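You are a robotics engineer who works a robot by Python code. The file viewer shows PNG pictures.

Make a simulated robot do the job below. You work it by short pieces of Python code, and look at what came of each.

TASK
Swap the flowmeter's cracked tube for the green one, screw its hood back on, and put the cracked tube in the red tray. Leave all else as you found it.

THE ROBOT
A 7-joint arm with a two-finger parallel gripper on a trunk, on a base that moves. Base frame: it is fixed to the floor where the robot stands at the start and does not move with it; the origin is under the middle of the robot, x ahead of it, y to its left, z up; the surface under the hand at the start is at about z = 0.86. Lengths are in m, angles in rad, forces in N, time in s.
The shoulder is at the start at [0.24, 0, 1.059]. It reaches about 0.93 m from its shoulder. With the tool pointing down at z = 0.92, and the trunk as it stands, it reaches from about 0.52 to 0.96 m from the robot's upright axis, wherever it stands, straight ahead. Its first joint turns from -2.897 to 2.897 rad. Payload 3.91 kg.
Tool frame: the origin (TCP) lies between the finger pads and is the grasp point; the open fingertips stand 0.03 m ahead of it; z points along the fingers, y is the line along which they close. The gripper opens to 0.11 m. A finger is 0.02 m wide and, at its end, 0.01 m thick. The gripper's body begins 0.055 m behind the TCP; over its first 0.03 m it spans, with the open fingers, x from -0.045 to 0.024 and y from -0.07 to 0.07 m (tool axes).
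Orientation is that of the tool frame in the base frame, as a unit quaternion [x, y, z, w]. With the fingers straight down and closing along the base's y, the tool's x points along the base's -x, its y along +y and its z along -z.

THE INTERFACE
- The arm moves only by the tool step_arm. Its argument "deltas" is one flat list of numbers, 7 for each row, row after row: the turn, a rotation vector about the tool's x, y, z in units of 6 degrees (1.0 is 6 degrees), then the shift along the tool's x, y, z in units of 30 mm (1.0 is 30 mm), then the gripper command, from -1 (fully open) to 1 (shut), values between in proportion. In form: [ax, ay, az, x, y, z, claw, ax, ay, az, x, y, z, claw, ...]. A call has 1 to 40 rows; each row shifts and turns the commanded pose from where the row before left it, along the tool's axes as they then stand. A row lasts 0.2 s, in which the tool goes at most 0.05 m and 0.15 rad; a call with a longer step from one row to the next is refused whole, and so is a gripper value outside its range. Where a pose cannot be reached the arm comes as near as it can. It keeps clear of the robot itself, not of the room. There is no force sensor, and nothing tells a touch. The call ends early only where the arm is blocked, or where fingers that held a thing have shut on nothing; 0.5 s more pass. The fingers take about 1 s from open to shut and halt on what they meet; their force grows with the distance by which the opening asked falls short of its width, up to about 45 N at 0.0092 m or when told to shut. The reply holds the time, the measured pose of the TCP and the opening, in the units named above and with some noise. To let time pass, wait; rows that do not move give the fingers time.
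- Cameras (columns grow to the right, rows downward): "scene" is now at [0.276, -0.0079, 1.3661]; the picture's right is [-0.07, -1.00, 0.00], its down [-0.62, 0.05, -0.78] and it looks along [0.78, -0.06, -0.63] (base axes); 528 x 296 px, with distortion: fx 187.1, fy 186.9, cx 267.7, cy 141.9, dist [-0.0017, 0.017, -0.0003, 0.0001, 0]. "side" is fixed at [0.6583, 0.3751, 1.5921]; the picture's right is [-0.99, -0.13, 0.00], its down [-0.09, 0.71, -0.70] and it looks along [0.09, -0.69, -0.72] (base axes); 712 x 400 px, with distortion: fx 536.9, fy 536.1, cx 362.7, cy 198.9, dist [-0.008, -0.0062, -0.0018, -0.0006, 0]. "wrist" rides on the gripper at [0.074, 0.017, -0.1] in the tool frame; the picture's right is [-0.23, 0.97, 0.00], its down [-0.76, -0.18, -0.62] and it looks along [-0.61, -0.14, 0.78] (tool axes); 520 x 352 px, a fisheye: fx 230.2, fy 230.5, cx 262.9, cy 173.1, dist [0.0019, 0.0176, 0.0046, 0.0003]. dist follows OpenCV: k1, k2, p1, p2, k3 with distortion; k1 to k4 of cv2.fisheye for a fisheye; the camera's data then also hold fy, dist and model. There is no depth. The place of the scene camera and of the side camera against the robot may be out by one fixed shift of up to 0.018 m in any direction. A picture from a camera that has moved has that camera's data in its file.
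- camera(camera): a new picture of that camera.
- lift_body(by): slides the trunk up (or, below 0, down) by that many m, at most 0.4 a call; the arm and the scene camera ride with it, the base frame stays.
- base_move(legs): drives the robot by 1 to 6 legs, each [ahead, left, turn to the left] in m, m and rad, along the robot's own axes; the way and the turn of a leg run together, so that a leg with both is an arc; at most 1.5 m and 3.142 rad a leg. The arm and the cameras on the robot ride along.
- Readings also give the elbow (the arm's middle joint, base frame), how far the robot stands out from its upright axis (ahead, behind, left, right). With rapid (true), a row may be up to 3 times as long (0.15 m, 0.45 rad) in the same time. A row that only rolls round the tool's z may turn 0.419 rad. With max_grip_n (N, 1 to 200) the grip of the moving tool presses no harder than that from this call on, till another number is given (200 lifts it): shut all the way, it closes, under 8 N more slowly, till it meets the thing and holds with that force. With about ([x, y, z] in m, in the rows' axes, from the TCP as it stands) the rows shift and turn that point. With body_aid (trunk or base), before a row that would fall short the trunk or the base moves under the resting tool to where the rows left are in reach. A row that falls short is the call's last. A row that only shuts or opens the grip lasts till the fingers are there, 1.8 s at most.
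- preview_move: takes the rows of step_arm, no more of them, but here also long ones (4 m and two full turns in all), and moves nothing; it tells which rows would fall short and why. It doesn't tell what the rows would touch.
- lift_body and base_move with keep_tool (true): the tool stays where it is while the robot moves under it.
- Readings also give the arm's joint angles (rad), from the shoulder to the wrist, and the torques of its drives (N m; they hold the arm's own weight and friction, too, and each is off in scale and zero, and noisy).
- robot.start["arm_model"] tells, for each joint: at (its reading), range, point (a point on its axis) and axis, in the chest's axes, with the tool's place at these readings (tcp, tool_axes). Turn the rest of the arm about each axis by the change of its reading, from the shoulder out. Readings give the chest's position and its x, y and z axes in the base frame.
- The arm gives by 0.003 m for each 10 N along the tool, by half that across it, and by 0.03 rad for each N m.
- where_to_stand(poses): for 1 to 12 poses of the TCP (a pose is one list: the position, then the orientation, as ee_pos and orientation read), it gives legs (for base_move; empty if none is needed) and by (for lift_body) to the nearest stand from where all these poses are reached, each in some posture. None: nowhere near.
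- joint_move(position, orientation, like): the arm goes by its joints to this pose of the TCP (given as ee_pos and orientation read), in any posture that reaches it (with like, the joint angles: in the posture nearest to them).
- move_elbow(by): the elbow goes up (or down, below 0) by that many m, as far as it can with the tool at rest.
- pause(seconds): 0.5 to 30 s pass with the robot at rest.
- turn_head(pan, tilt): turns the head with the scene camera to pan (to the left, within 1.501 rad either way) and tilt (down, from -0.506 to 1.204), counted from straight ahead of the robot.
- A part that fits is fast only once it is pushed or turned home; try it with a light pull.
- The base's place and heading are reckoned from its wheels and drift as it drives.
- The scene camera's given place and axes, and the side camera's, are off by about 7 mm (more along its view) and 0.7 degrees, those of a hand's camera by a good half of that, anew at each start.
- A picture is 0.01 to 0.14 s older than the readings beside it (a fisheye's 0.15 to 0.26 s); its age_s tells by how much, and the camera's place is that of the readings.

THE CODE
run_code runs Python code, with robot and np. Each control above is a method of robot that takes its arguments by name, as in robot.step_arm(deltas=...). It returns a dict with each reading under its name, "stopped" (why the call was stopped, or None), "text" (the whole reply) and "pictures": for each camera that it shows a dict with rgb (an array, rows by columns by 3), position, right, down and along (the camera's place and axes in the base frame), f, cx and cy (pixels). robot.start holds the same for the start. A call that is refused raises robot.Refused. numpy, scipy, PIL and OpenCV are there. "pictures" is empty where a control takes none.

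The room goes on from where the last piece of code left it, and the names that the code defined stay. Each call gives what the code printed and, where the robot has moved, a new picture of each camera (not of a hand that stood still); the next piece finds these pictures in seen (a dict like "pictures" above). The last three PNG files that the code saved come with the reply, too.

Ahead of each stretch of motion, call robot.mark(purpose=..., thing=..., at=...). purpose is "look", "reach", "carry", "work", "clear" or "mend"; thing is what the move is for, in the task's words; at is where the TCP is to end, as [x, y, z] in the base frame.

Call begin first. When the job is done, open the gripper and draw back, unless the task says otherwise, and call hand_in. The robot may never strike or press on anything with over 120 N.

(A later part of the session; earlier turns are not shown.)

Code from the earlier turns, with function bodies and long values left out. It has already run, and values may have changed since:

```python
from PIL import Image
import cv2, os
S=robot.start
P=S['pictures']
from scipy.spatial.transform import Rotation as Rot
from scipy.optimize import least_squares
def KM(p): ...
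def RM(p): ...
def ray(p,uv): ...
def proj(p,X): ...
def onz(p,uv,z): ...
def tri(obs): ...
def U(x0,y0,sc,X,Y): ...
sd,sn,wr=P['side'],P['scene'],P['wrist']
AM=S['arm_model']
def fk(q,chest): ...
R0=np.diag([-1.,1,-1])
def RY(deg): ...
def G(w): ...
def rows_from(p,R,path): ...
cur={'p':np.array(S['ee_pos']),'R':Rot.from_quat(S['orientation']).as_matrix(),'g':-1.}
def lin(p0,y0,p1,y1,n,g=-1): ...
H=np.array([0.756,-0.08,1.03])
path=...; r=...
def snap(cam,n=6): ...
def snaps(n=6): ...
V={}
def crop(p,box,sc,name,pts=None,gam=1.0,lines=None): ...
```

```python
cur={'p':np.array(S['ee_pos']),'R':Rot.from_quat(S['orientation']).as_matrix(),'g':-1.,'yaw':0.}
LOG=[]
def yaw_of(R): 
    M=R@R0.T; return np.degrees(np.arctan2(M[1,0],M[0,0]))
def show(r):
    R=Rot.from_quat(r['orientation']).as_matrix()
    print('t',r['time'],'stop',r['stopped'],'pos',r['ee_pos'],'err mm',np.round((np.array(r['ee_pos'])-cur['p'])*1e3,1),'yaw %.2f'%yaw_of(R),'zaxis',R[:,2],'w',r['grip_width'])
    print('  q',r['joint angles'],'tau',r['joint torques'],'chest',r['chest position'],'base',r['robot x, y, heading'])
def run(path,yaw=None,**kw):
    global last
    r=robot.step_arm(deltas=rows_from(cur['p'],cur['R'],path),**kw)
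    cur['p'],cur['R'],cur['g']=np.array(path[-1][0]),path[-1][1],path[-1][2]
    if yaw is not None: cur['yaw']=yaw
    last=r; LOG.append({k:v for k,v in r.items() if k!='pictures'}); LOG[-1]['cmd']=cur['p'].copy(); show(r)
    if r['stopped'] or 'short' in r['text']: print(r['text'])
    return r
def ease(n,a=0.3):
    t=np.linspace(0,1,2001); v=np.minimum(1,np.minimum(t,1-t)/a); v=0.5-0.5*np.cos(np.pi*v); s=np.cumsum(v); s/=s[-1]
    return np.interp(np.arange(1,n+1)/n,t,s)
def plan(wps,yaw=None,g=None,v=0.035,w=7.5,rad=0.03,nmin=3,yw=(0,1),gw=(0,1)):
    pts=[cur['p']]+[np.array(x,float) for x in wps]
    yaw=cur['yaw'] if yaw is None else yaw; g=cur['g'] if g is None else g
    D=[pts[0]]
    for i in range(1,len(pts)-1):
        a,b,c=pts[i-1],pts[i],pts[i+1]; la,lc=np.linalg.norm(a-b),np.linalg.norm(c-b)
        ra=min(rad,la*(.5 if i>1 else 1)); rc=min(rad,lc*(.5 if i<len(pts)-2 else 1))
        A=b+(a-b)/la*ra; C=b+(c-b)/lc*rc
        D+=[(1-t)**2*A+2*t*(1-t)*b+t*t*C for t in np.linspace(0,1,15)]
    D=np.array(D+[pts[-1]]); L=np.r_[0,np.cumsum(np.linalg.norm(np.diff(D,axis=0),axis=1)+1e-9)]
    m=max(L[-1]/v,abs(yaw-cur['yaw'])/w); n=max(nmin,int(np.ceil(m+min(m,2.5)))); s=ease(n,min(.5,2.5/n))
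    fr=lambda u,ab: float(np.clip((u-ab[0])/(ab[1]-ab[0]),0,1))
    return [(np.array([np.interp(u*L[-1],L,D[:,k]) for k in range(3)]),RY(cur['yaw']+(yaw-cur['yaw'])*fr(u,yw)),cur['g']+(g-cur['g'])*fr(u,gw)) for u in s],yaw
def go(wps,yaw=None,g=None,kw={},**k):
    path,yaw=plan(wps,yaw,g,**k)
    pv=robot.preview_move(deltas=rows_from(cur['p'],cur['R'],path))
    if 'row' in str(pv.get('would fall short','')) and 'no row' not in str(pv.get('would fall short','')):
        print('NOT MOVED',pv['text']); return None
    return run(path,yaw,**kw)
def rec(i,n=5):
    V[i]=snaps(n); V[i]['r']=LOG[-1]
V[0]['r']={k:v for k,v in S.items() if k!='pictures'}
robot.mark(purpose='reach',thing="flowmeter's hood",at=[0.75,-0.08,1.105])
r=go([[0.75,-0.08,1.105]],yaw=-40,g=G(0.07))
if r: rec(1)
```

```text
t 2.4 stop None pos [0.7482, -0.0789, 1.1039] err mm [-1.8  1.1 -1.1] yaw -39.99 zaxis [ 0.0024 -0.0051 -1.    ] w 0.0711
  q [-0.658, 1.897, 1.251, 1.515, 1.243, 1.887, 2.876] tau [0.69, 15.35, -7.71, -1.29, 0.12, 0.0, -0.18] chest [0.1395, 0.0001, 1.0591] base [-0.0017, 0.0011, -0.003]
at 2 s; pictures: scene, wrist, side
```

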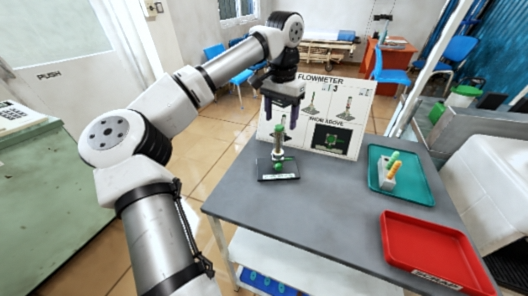

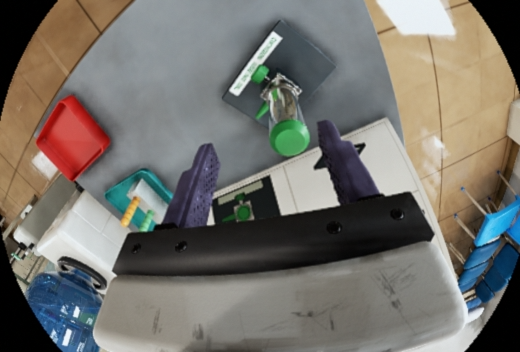

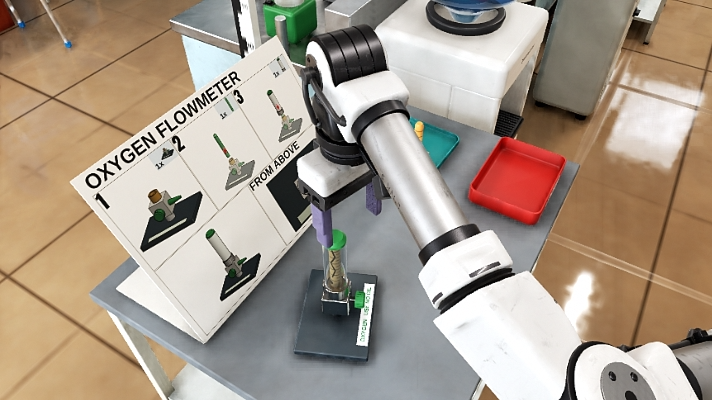

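```python
w=V[1]['wrist']; print({k:v for k,v in w.items() if k!='rgb'})
for i in(0,1):
    w=V[i]['wrist']; r=V[i]['r']; R=Rot.from_quat(r['orientation']).as_matrix()
    print(R.T@(w['position']-r['ee_pos']),'\n',R.T@RM(w)); print(fk(r['joint angles'],r['chest position'])[0])
crop(V[1]['wrist'],(180,10,400,200),7,'a.png',gam=.8)
crop(V[1]['side'],(280,170,400,370),7,'b.png',gam=.8)
crop(V[1]['scene'],(245,60,385,200),9,'c.png',gam=.8);
```

```text
{'position': array([ 0.7016, -0.0185,  1.2035]), 'right': array([0.8001, 0.5998, 0.0004]), 'down': array([ 0.4672, -0.6237,  0.6267]), 'along': array([ 0.3762, -0.5012, -0.7793]), 'f': 230.2, 'cx': 262.9, 'cy': 173.1, 'fy': 230.5, 'dist': array([0.0019, 0.0176, 0.0046, 0.0003]), 'model': 'fisheye', 'age_s': 0.228, 'sd': array([0., 0., 0.])}
[ 0.0748  0.0177 -0.102 ] 
 [[-0.2273 -0.7608 -0.6078]
 [ 0.9738 -0.1767 -0.143 ]
 [ 0.0013 -0.6244  0.7811]]
[ 0.5349 -0.1471  1.2103]
[ 0.074   0.0161 -0.1   ] 
 [[-0.2276 -0.762  -0.6063]
 [ 0.9737 -0.1791 -0.1404]
 [-0.0016 -0.6224  0.7827]]
[ 0.7476 -0.0795  1.1042]
at 2 s; pictures: a.png, b.png, c.png
```

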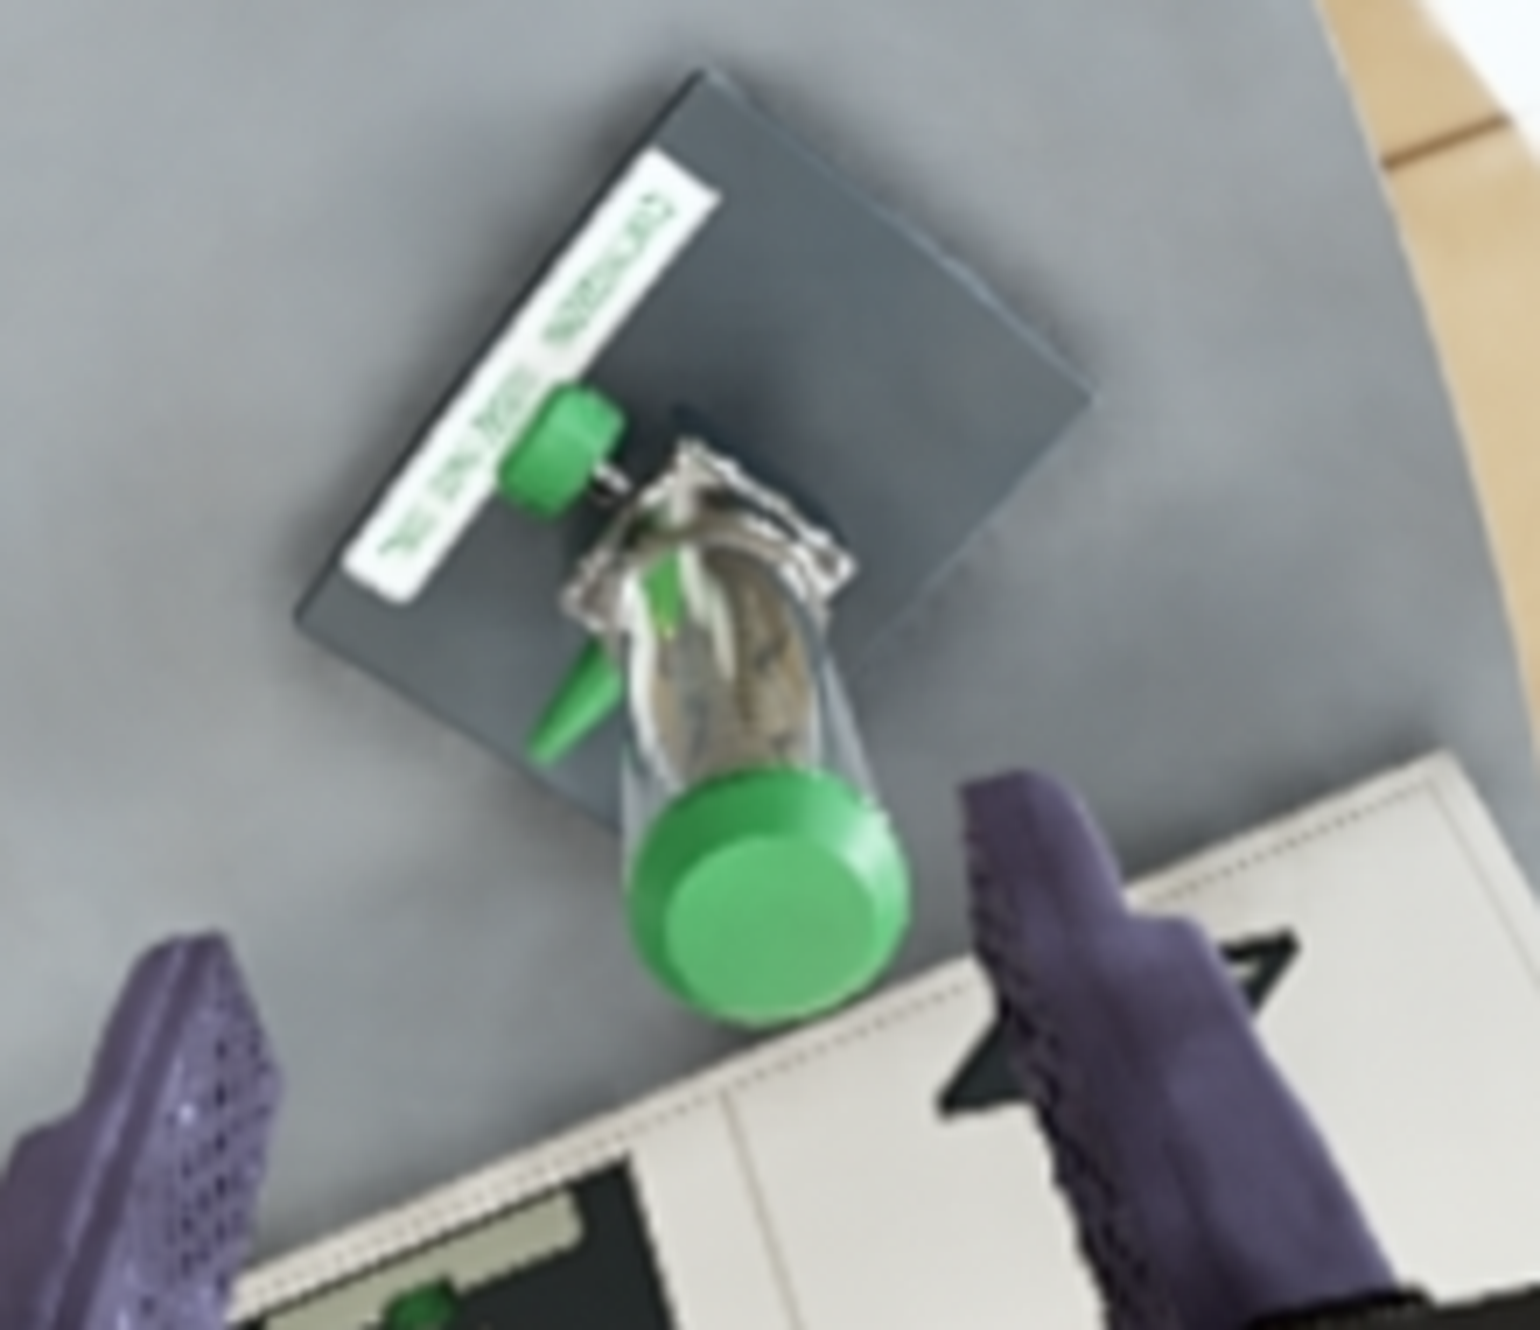

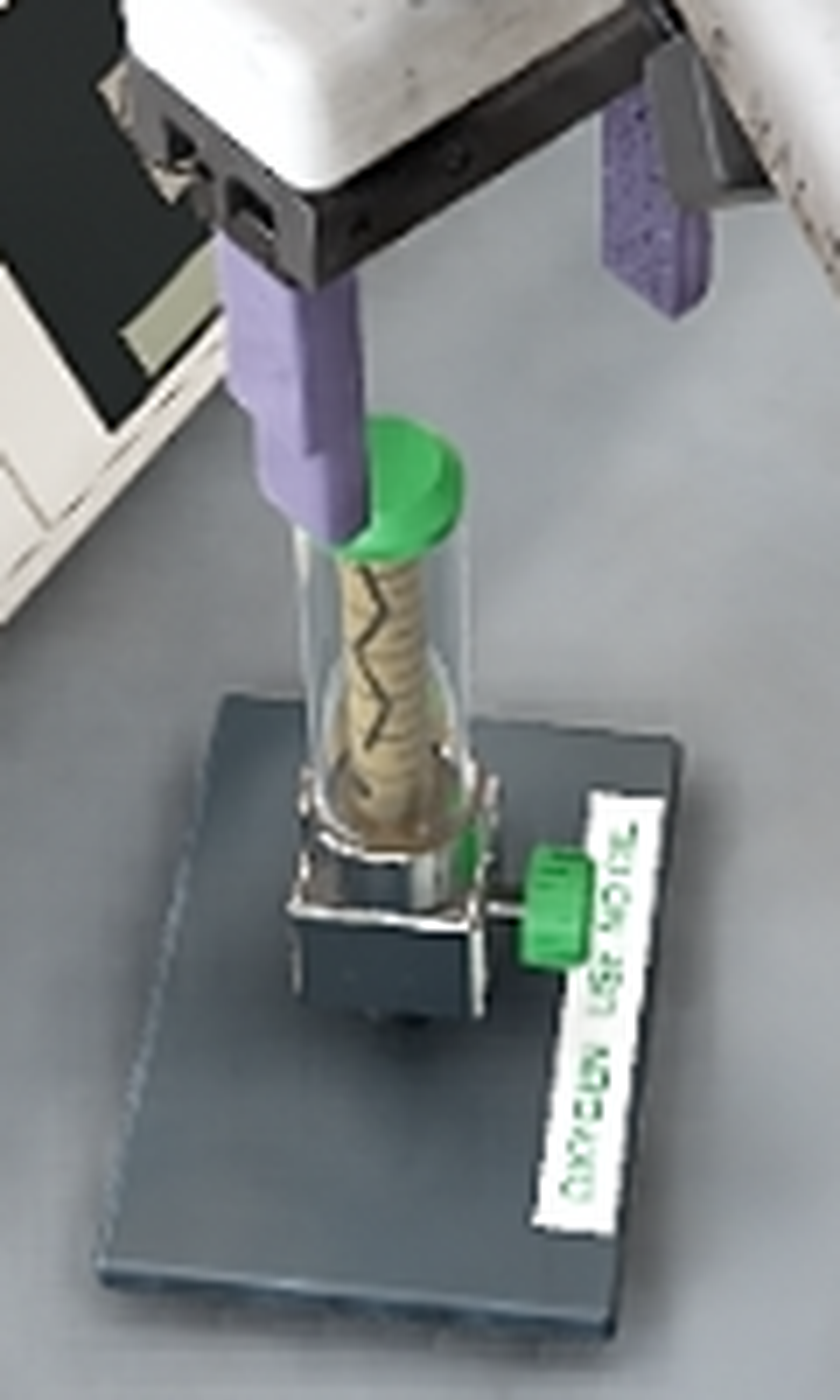

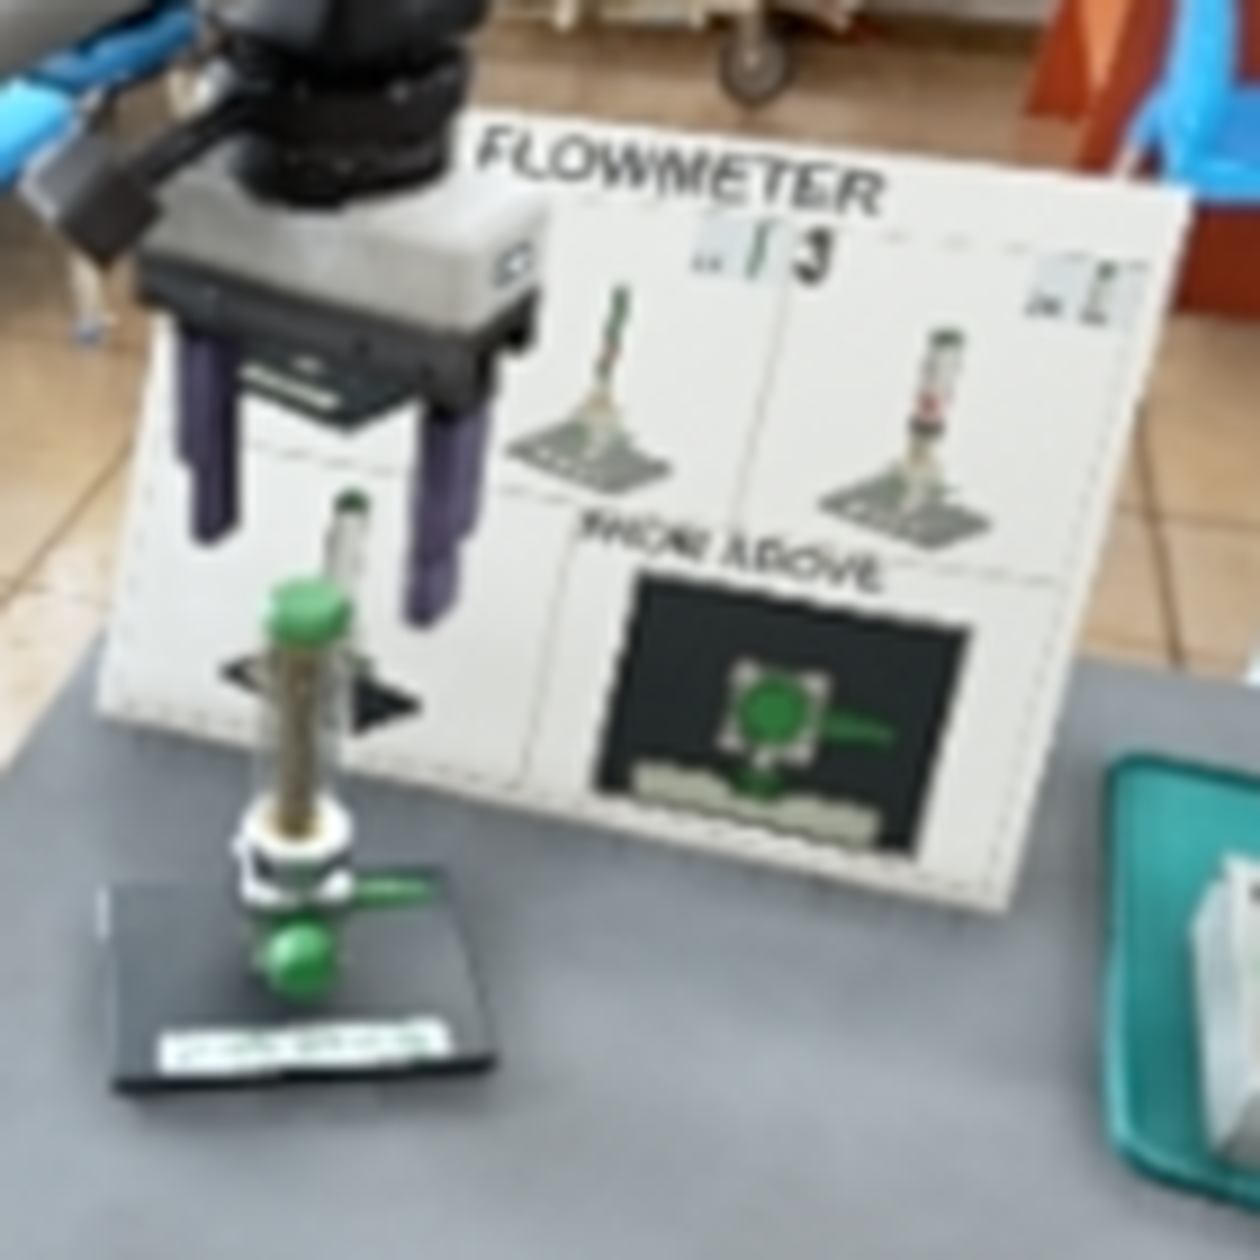

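```python
# nominal mount
Rt0=np.array(AM['tool_axes']).T; u,s,vt=np.linalg.svd(Rt0); Rt0=u@vt
Rm=Rt0.T@RM(V[0]['wrist']); tm=np.array([0.0739,0.0171,-0.1004])
def toolpose(w):
    R=RM(w)@Rm.T; return w['position']-R@tm,R
for i in(0,1): print(toolpose(V[i]['wrist']))
def corr(p,c):
    q=dict(p); R=RM(p); q['position']=p['position']+R@c[:3]; R2=R@Rot.from_rotvec(c[3:6]).as_matrix()
    q['right'],q['down'],q['along']=R2.T; return q
OBS=[]  # (view,cam,name,uv,sigma)
def add(v,cam,box,d,sig=0.5):
    for n,(X,Y) in d.items(): OBS.append((v,cam,n,U(*box,X,Y),sig))
add(1,'wrist',(180,10,7),{'Lnl':(652,147),'Lfl':(722,195),'Lnr':(341,567),'Lfr':(402,607),'Pnl':(708,72),'Pfl':(1098,398),'Pnr':(297,622),'top':(772,925),'Sbl':(1449,748),'noz':(537,757)})
add(1,'side',(280,170,7),{'Lnl':(614,1236),'Lfl':(532,1225),'Lnr':(666,797),'Lfr':(590,792)})
add(0,'side',(280,210,7),{'top':(378,182),'Pnl':(612,1038),'Pnr':(682,458),'Pfr':(224,413),'Pfl':(98,990)})
add(1,'scene',(245,60,9),{'Lnl':(160,1073),'Lfl':(160,1030),'Lnr':(455,1060),'Lfr':(447,1018),'noz':(432,888),'Str':(1192,187)})
add(0,'scene',(245,60,8),{'top':(275,533),'Pnl':(100,960),'Pnr':(440,938),'Pfr':(398,770),'Pfl':(92,785),'Stl':(177,72),'Sbl':(85,637),'Sbr':(893,812),'Kbr':(813,765),'Kbl':(527,702),'Ktl':(568,508),'Ktr':(866,557)})
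add(0,'wrist',(270,115,10),{'Lnl':(670,155),'Lfl':(675,228),'Lnr':(182,255),'Lfr':(195,322),'Pnl':(742,138),'Pnr':(95,265),'Pfr':(185,622),'Pfl':(752,508),'noz':(240,540)})
add(0,'side',(60,25,4),{'Stl':(40,625),'Sbl':(577,1274),'Sbr':(1172,608),'Str':(866,41),'Kbr':(1118,635),'Kbl':(945,828),'Ktl':(824,637),'Ktr':(1018,453),'Tfl':(117,1077)})
add(0,'wrist',(60,0,4),{'Sbr':(549,726),'Kbr':(604,755),'Kbl':(814,781),'Tnr':(117,123),'Tnl':(1403,323)})
add(0,'scene',(190,50,5),{'Tnl':(55,790)})
add(0,'side',(320,85,5),{'gtop':(392,162),'otop':(497,201),'hole':(285,258)})
add(0,'scene',(355,130,7),{'gtop':(288,166),'otop':(306,233),'hole':(220,208)})
add(0,'wrist',(80,25,6),{'otop':(404,900)})
# finger inner tip corners: F(y sign)(x sign)
add(0,'wrist',(60,0,4),{'F-+':(506,596),'F--':(547,676),'F++':(1142,470),'F+-':(1145,570)},0.8)
add(1,'wrist',(180,10,7),{'F-+':(222,932),'F--':(282,1075),'F++':(961,787),'F+-':(972,950)},0.8)
add(0,'side',(460,40,6),{'F--':(375,443),'F-+':(475,449)},0.8)
add(1,'side',(280,170,7),{'F--':(603,262),'F-+':(675,322)},0.8)
add(0,'scene',(245,60,8),{'F--':(985,600),'F-+':(1030,640)},0.8)
add(1,'scene',(245,60,9),{'F-+':(410,622),'F++':(212,547),'F+-':(240,525)},0.8)
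CAMS=['side','scene','wrist']
def BA(verbose=True):
    global C,PT
    names=sorted({o[2] for o in OBS if o[2][0]!='F'})
    X0=[]
    for n in names:
        ob=[(V[o[0]][o[1]],o[3]) for o in OBS if o[2]==n]
        X0.append(tri(ob)[0] if len(ob)>1 else onz(*ob[0],0.86))
    x0=np.r_[np.zeros(18),np.ravel(X0),0.86,0.87]
    def res(x,out=False):
        Cc={c:x[6*i:6*i+6] for i,c in enumerate(CAMS)}; Pp=dict(zip(names,x[18:-2].reshape(-1,3))); r=[];cache={}
        for v,c,n,uv,s in OBS:
            if (v,c) not in cache: cache[v,c]=corr(V[v][c],Cc[c])
            if n[0]=='F':
                t,R=toolpose(V[v]['wrist']); sg=lambda ch:1 if ch=='+' else -1
                X=t+R@np.array([0.0097*sg(n[2]),sg(n[1])*V[v]['r']['grip_width']/2,0.03])
            else: X=Pp[n]
            e=proj(cache[v,c],X)-uv; r+=list(e/s)
            if out and np.abs(e).max()>0.7: print(v,c,n,e.round(1))
        for c,(sp,sr) in zip(CAMS,[(.012,.012),(.012,.012),(.004,.007)]): r+=list(Cc[c][:3]/sp)+list(Cc[c][3:]/sr)
        for n in names:
            if n[0]=='T': r.append((Pp[n][2]-x[-2])/.0003)
            if n[0] in'PL': r.append((Pp[n][2]-x[-1])/.0005)
        r.append((x[-2]-.86)/.006)
        if out: return Cc,Pp
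        return np.array(r)
    s=least_squares(res,x0,loss='soft_l1',x_scale=0.001); C,PT=res(s.x,True)
    cov=np.linalg.inv(s.jac.T@s.jac); sg=np.sqrt(np.diag(cov))
    print(C,'zt,zp',s.x[-2:],'cost',s.cost,'\nsig',sg[:18])
    for i,n in enumerate(names): print(n,PT[n],sg[18+3*i:21+3*i])
BA()
```

```text
(array([ 0.5351, -0.1473,  1.2108]), array([[-1.    ,  0.0005, -0.0001],
       [ 0.0005,  1.    , -0.0004],
       [ 0.0001, -0.0004, -1.    ]]))
(array([ 0.7473, -0.0794,  1.1034]), array([[-0.7657,  0.6432,  0.0015],
       [ 0.6432,  0.7657, -0.003 ],
       [-0.0031, -0.0013, -1.    ]]))
1 wrist Lfr [0.7 0.4]
0 side Pnl [-0.8 -0.2]
0 side Pfl [ 0.3 -1.7]
1 scene Lfl [-0.1  0.9]
0 wrist F-+ [ 0.5 -0.8]
1 wrist F-+ [ 0.4 -0.8]
1 wrist F-- [0.8 1.1]
1 wrist F++ [-0.8 -0.5]
1 wrist F+- [0.3 1.1]
0 side F-- [ 0.9 -0.7]
0 scene F-- [ 0.  -1.9]
1 scene F-+ [-0.8  0.4]
1 scene F+- [1.3 0.2]
{'side': array([-0.0086, -0.0042,  0.0048, -0.0031, -0.009 , -0.0071]), 'scene': array([ 0.0038, -0.0121,  0.0115,  0.0041, -0.0075, -0.0151]), 'wrist': array([-0.0015, -0.0017, -0.0053,  0.0028, -0.0005, -0.0088])} zt,zp [0.8585 0.8675] cost 32.627056167506964 
sig [0.0043 0.0035 0.0023 0.0048 0.0056 0.0031 0.0021 0.0024 0.0017 0.0043 0.0034 0.0046 0.0005 0.0006 0.0008 0.003  0.0023 0.0037]
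Kbl [ 0.8727 -0.2271  0.8693] [0.0018 0.0017 0.0031]
Kbr [ 0.8175 -0.3567  0.8714] [0.0022 0.0023 0.0036]
Ktl [ 0.9213 -0.2486  0.9595] [0.0022 0.0032 0.0039]
Ktr [ 0.8642 -0.3767  0.9621] [0.0023 0.0033 0.0036]
Lfl [ 0.7356 -0.0235  0.8677] [0.0009 0.0009 0.0018]
Lfr [ 0.738  -0.1362  0.8676] [0.001  0.001  0.0018]
Lnl [ 0.7179 -0.0237  0.8675] [0.0009 0.001  0.0018]
Lnr [ 0.7206 -0.1367  0.8676] [0.0008 0.001  0.0018]
Pfl [ 0.8243 -0.0036  0.8672] [0.0011 0.0011 0.0019]
Pfr [ 0.8284 -0.1525  0.8674] [0.0013 0.0012 0.0018]
Pnl [ 0.7165 -0.0052  0.8674] [0.0011 0.001  0.0018]
Pnr [ 0.7195 -0.154   0.8675] [0.0009 0.0011 0.0018]
Sbl [ 0.9649 -0.0011  0.8538] [0.002  0.0012 0.0031]
Sbr [ 0.7968 -0.3924  0.8579] [0.0023 0.0026 0.0039]
Stl [ 1.1028 -0.0604  1.1219] [0.0039 0.0033 0.0038]
Str [ 0.9342 -0.4469  1.1248] [0.0026 0.0038 0.0029]
Tfl [ 1.1793 -0.0578  0.8585] [0.0038 0.0035 0.0045]
Tnl [0.623  0.1665 0.8585] [0.0026 0.0029 0.0044]
Tnr [ 0.3448 -0.4922  0.8585] [0.0023 0.0046 0.0045]
gtop [ 0.7173 -0.4541  0.9667] [0.0021 0.0035 0.0036]
hole [ 0.7596 -0.4745  0.8986] [0.0025 0.004  0.0044]
noz [ 0.7731 -0.1336  0.9065] [0.0011 0.0012 0.0027]
otop [ 0.676  -0.4367  0.9656] [0.0019 0.0029 0.0033]
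top [ 0.7706 -0.0779  1.0493] [0.0009 0.0009 0.0019]
at 2 s; pictures: none, as the robot has not moved
```

```python
off=np.array([0.0022,-0.0007,0.001])   # command minus actual
tgt=np.array([0.771,-0.0782,1.02])
robot.mark(purpose='reach',thing="flowmeter's hood",at=list(tgt))
r=go([tgt+off+[0,0,0.06],tgt+off],yaw=-40,g=G(0.06),v=0.025)
if r:
    rec(2); print(toolpose(r['pictures']['wrist']) if 'wrist' in r['pictures'] else None); print(toolpose(V[2]['wrist']),fk(r['joint angles'],r['chest position']))
    crop(V[2]['wrist'],(180,60,400,250),7,'a.png',gam=.8)
    crop(V[2]['side'],(280,190,400,370),7,'b.png',gam=.8)
    crop(V[2]['scene'],(245,100,325,190),12,'c.png',gam=.8);
```

```text
t 4.2 stop None pos [0.774, -0.078, 1.0219] err mm [0.8 0.9 0.9] yaw -39.99 zaxis [-0.0014 -0.0038 -1.    ] w 0.0601
  q [-0.653, 1.784, 1.358, 1.55, 1.354, 1.782, 2.897] tau [0.77, 16.39, -7.97, -0.46, 0.06, 0.11, -0.2] chest [0.1395, 0.0001, 1.0591] base [-0.0017, 0.0011, -0.003]
None
(array([ 0.773 , -0.0795,  1.0204]), array([[-0.7654,  0.6436, -0.0026],
       [ 0.6436,  0.7654, -0.0028],
       [ 0.0002, -0.0038, -1.    ]])) (array([ 0.7721, -0.0783,  1.0207]), array([[-0.7656,  0.6433, -0.0019],
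       [ 0.6433,  0.7656, -0.0027],
       [-0.0002, -0.0033, -1.    ]]))
at 4 s; pictures: scene, wrist, side, a.png, b.png, c.png
```

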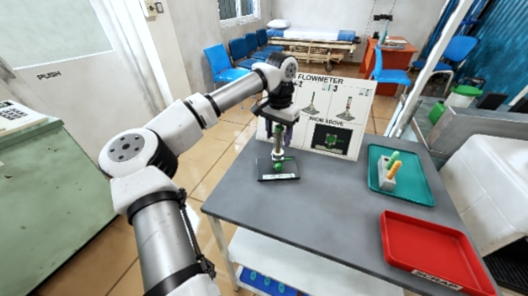

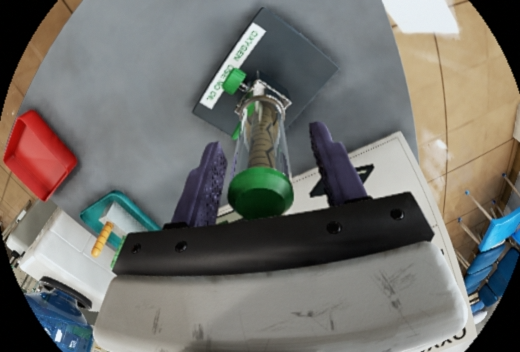

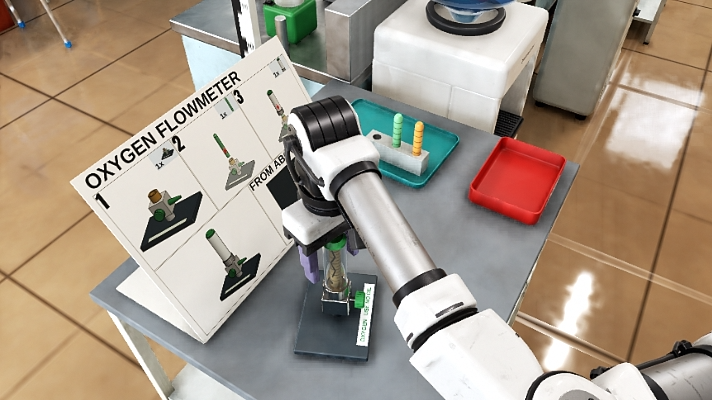

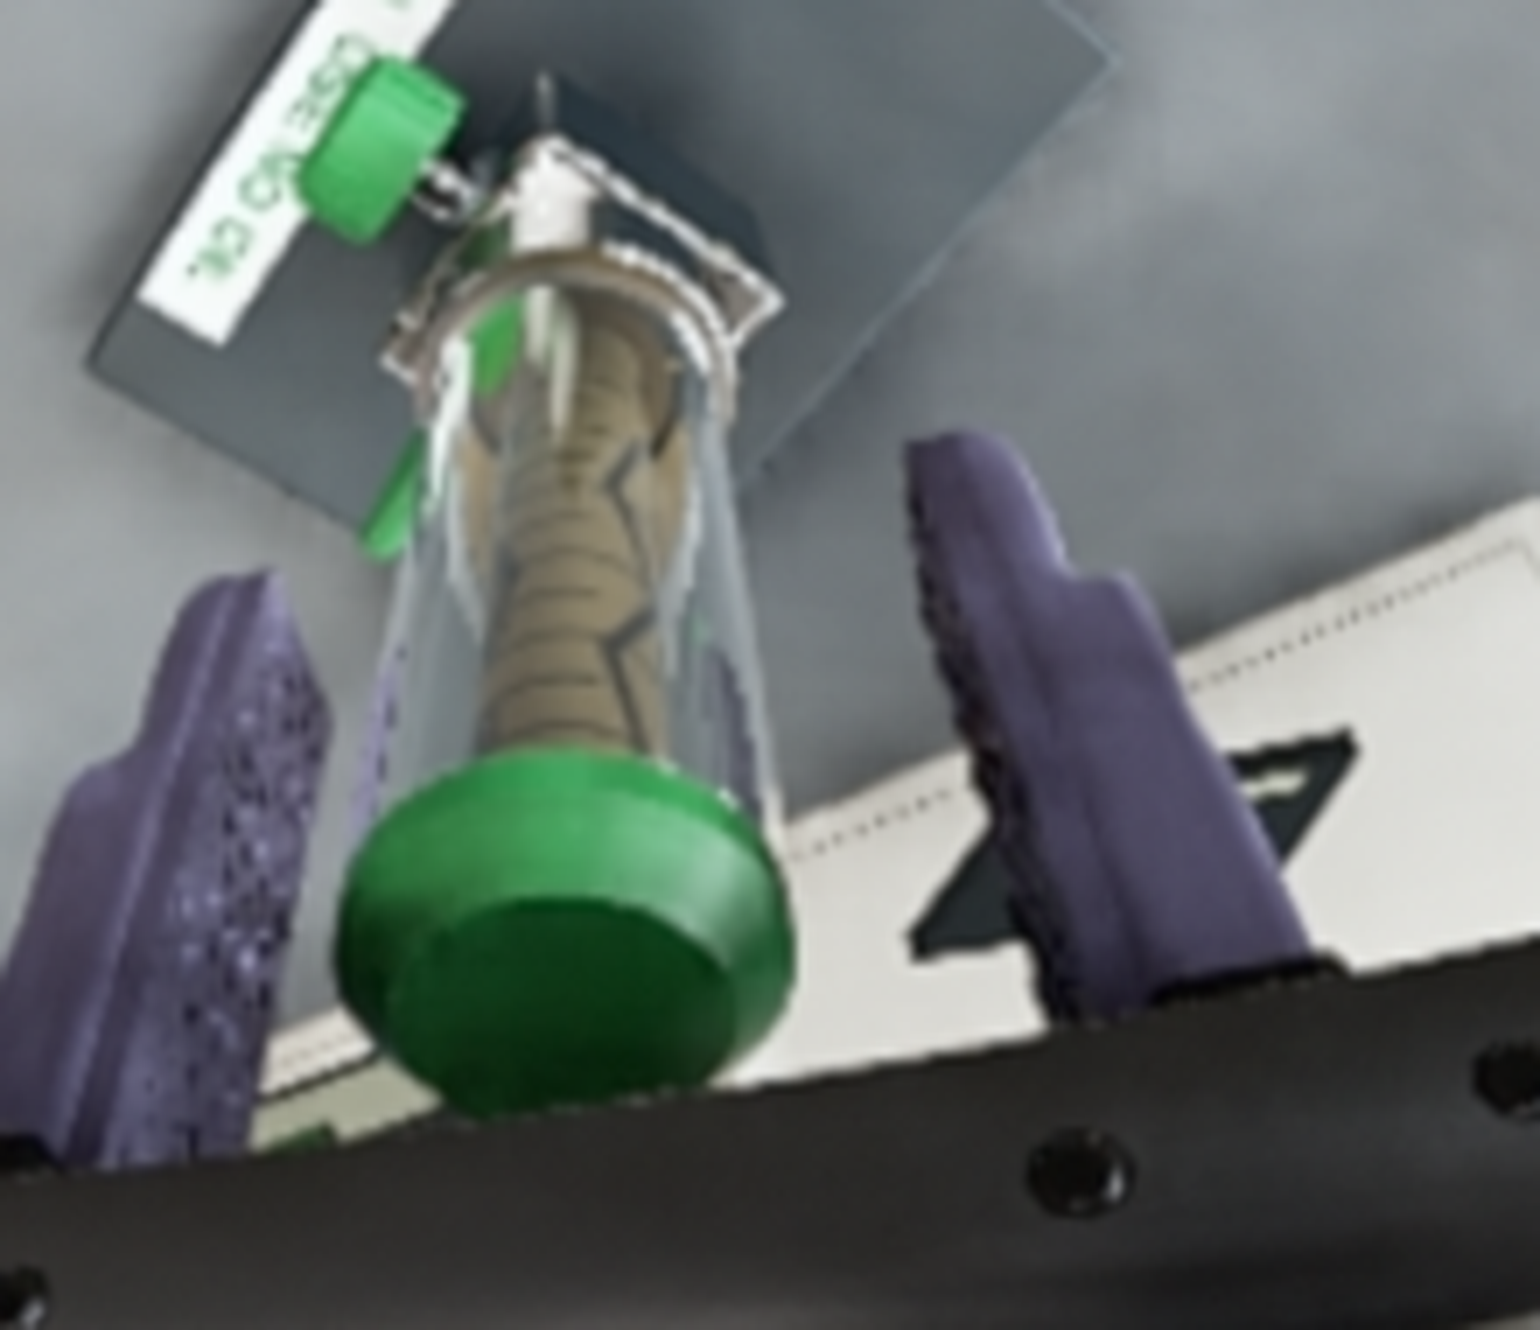

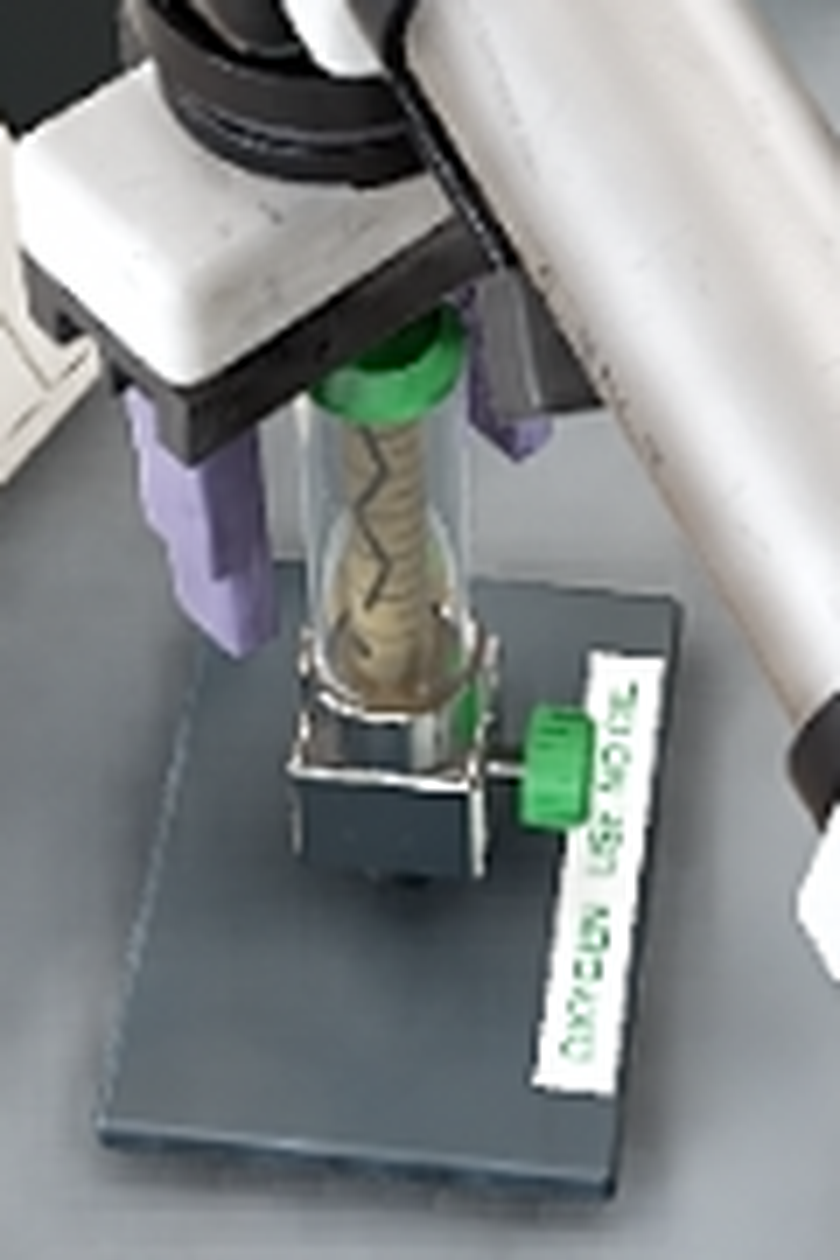

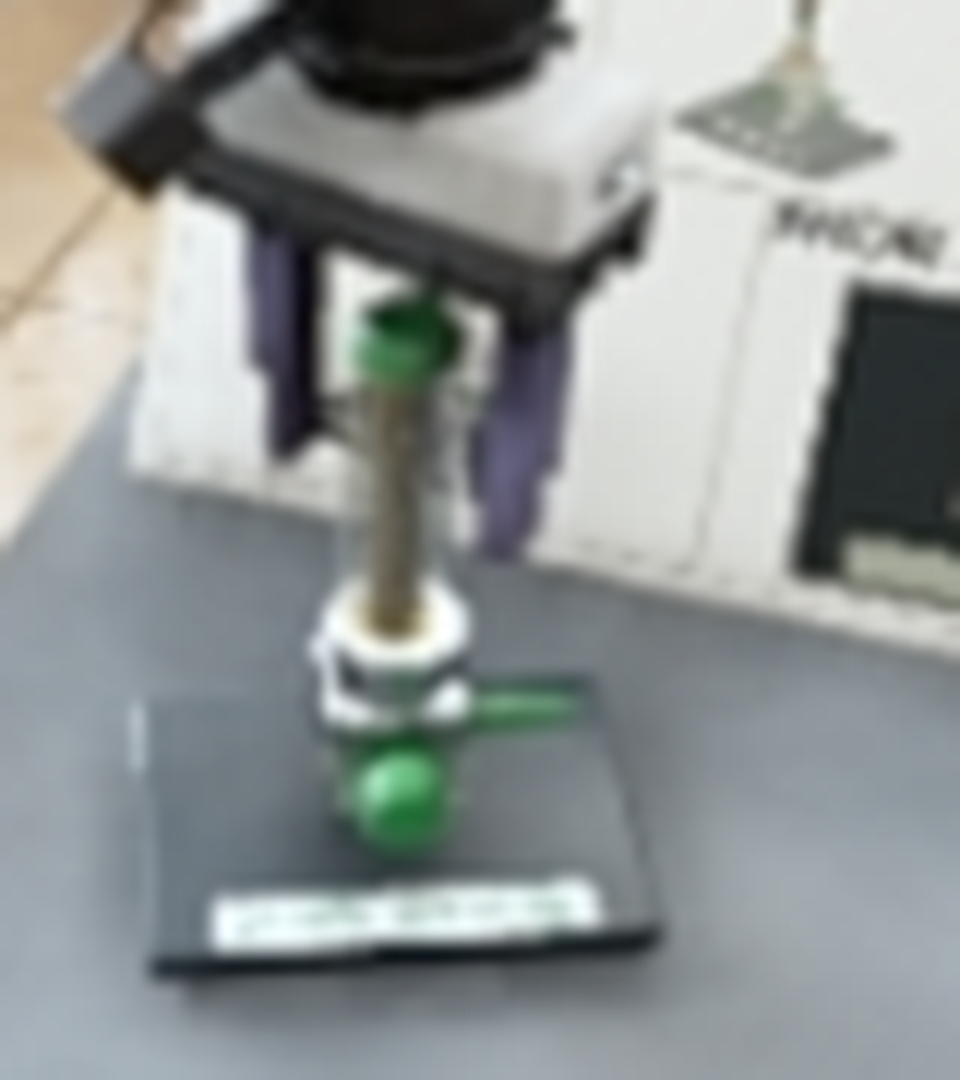

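```python
def meas(v):
    r=V[v]['r']; t1,R1=toolpose(V[v]['wrist']); t2,R2=fk(r['joint angles'],r['chest position']); t3,R3=np.array(r['ee_pos']),Rot.from_quat(r['orientation']).as_matrix()
    return (t1+t2+t3)/3,Rot.from_matrix([R1,R2,R3]).mean().as_matrix()
def circ(c,r,a0=0,a1=360,n=60,R=np.eye(3)):
    a=np.radians(np.linspace(a0,a1,n)); return np.array(c)+(np.c_[r*np.cos(a),r*np.sin(a),0*a])@R.T
def seg(a,b,n=20,t0=0,t1=1): return np.array(a)+np.linspace(t0,t1,n)[:,None]*(np.array(b)-np.array(a))
for v,box in((2,(160,0,400,240)),):
    w=corr(V[v]['wrist'],C['wrist']); t,R=toolpose(V[v]['wrist']); h=V[v]['r']['grip_width']/2
    L=[proj(w,circ(PT['top'],.012)),proj(w,circ(PT['top']-[0,0,.009],.016))]
    for sy in(-1,1):
        for sx in(-1,1): L.append(proj(w,t+seg([sx*.01,sy*h,.03],[sx*.01,sy*h,-.04])@R.T))
        L.append(proj(w,t+seg([.01,sy*h,.03],[-.01,sy*h,.03])@R.T)); L.append(proj(w,t+seg([.01,sy*h,.03],[.01,sy*(h+.01),.03])@R.T))
    crop(w,box,6,'a.png',pts=proj(w,np.array(list(PT.values()))),lines=L,gam=.7)
crop(V[2]['wrist'],(160,110,380,235),8,'b.png',gam=.55)
crop(V[2]['wrist'],(0,0,520,280),3,'c.png',gam=.8,pts=proj(w,np.array(list(PT.values()))));
```

```text
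at 4 s; pictures: a.png, b.png, c.png
```

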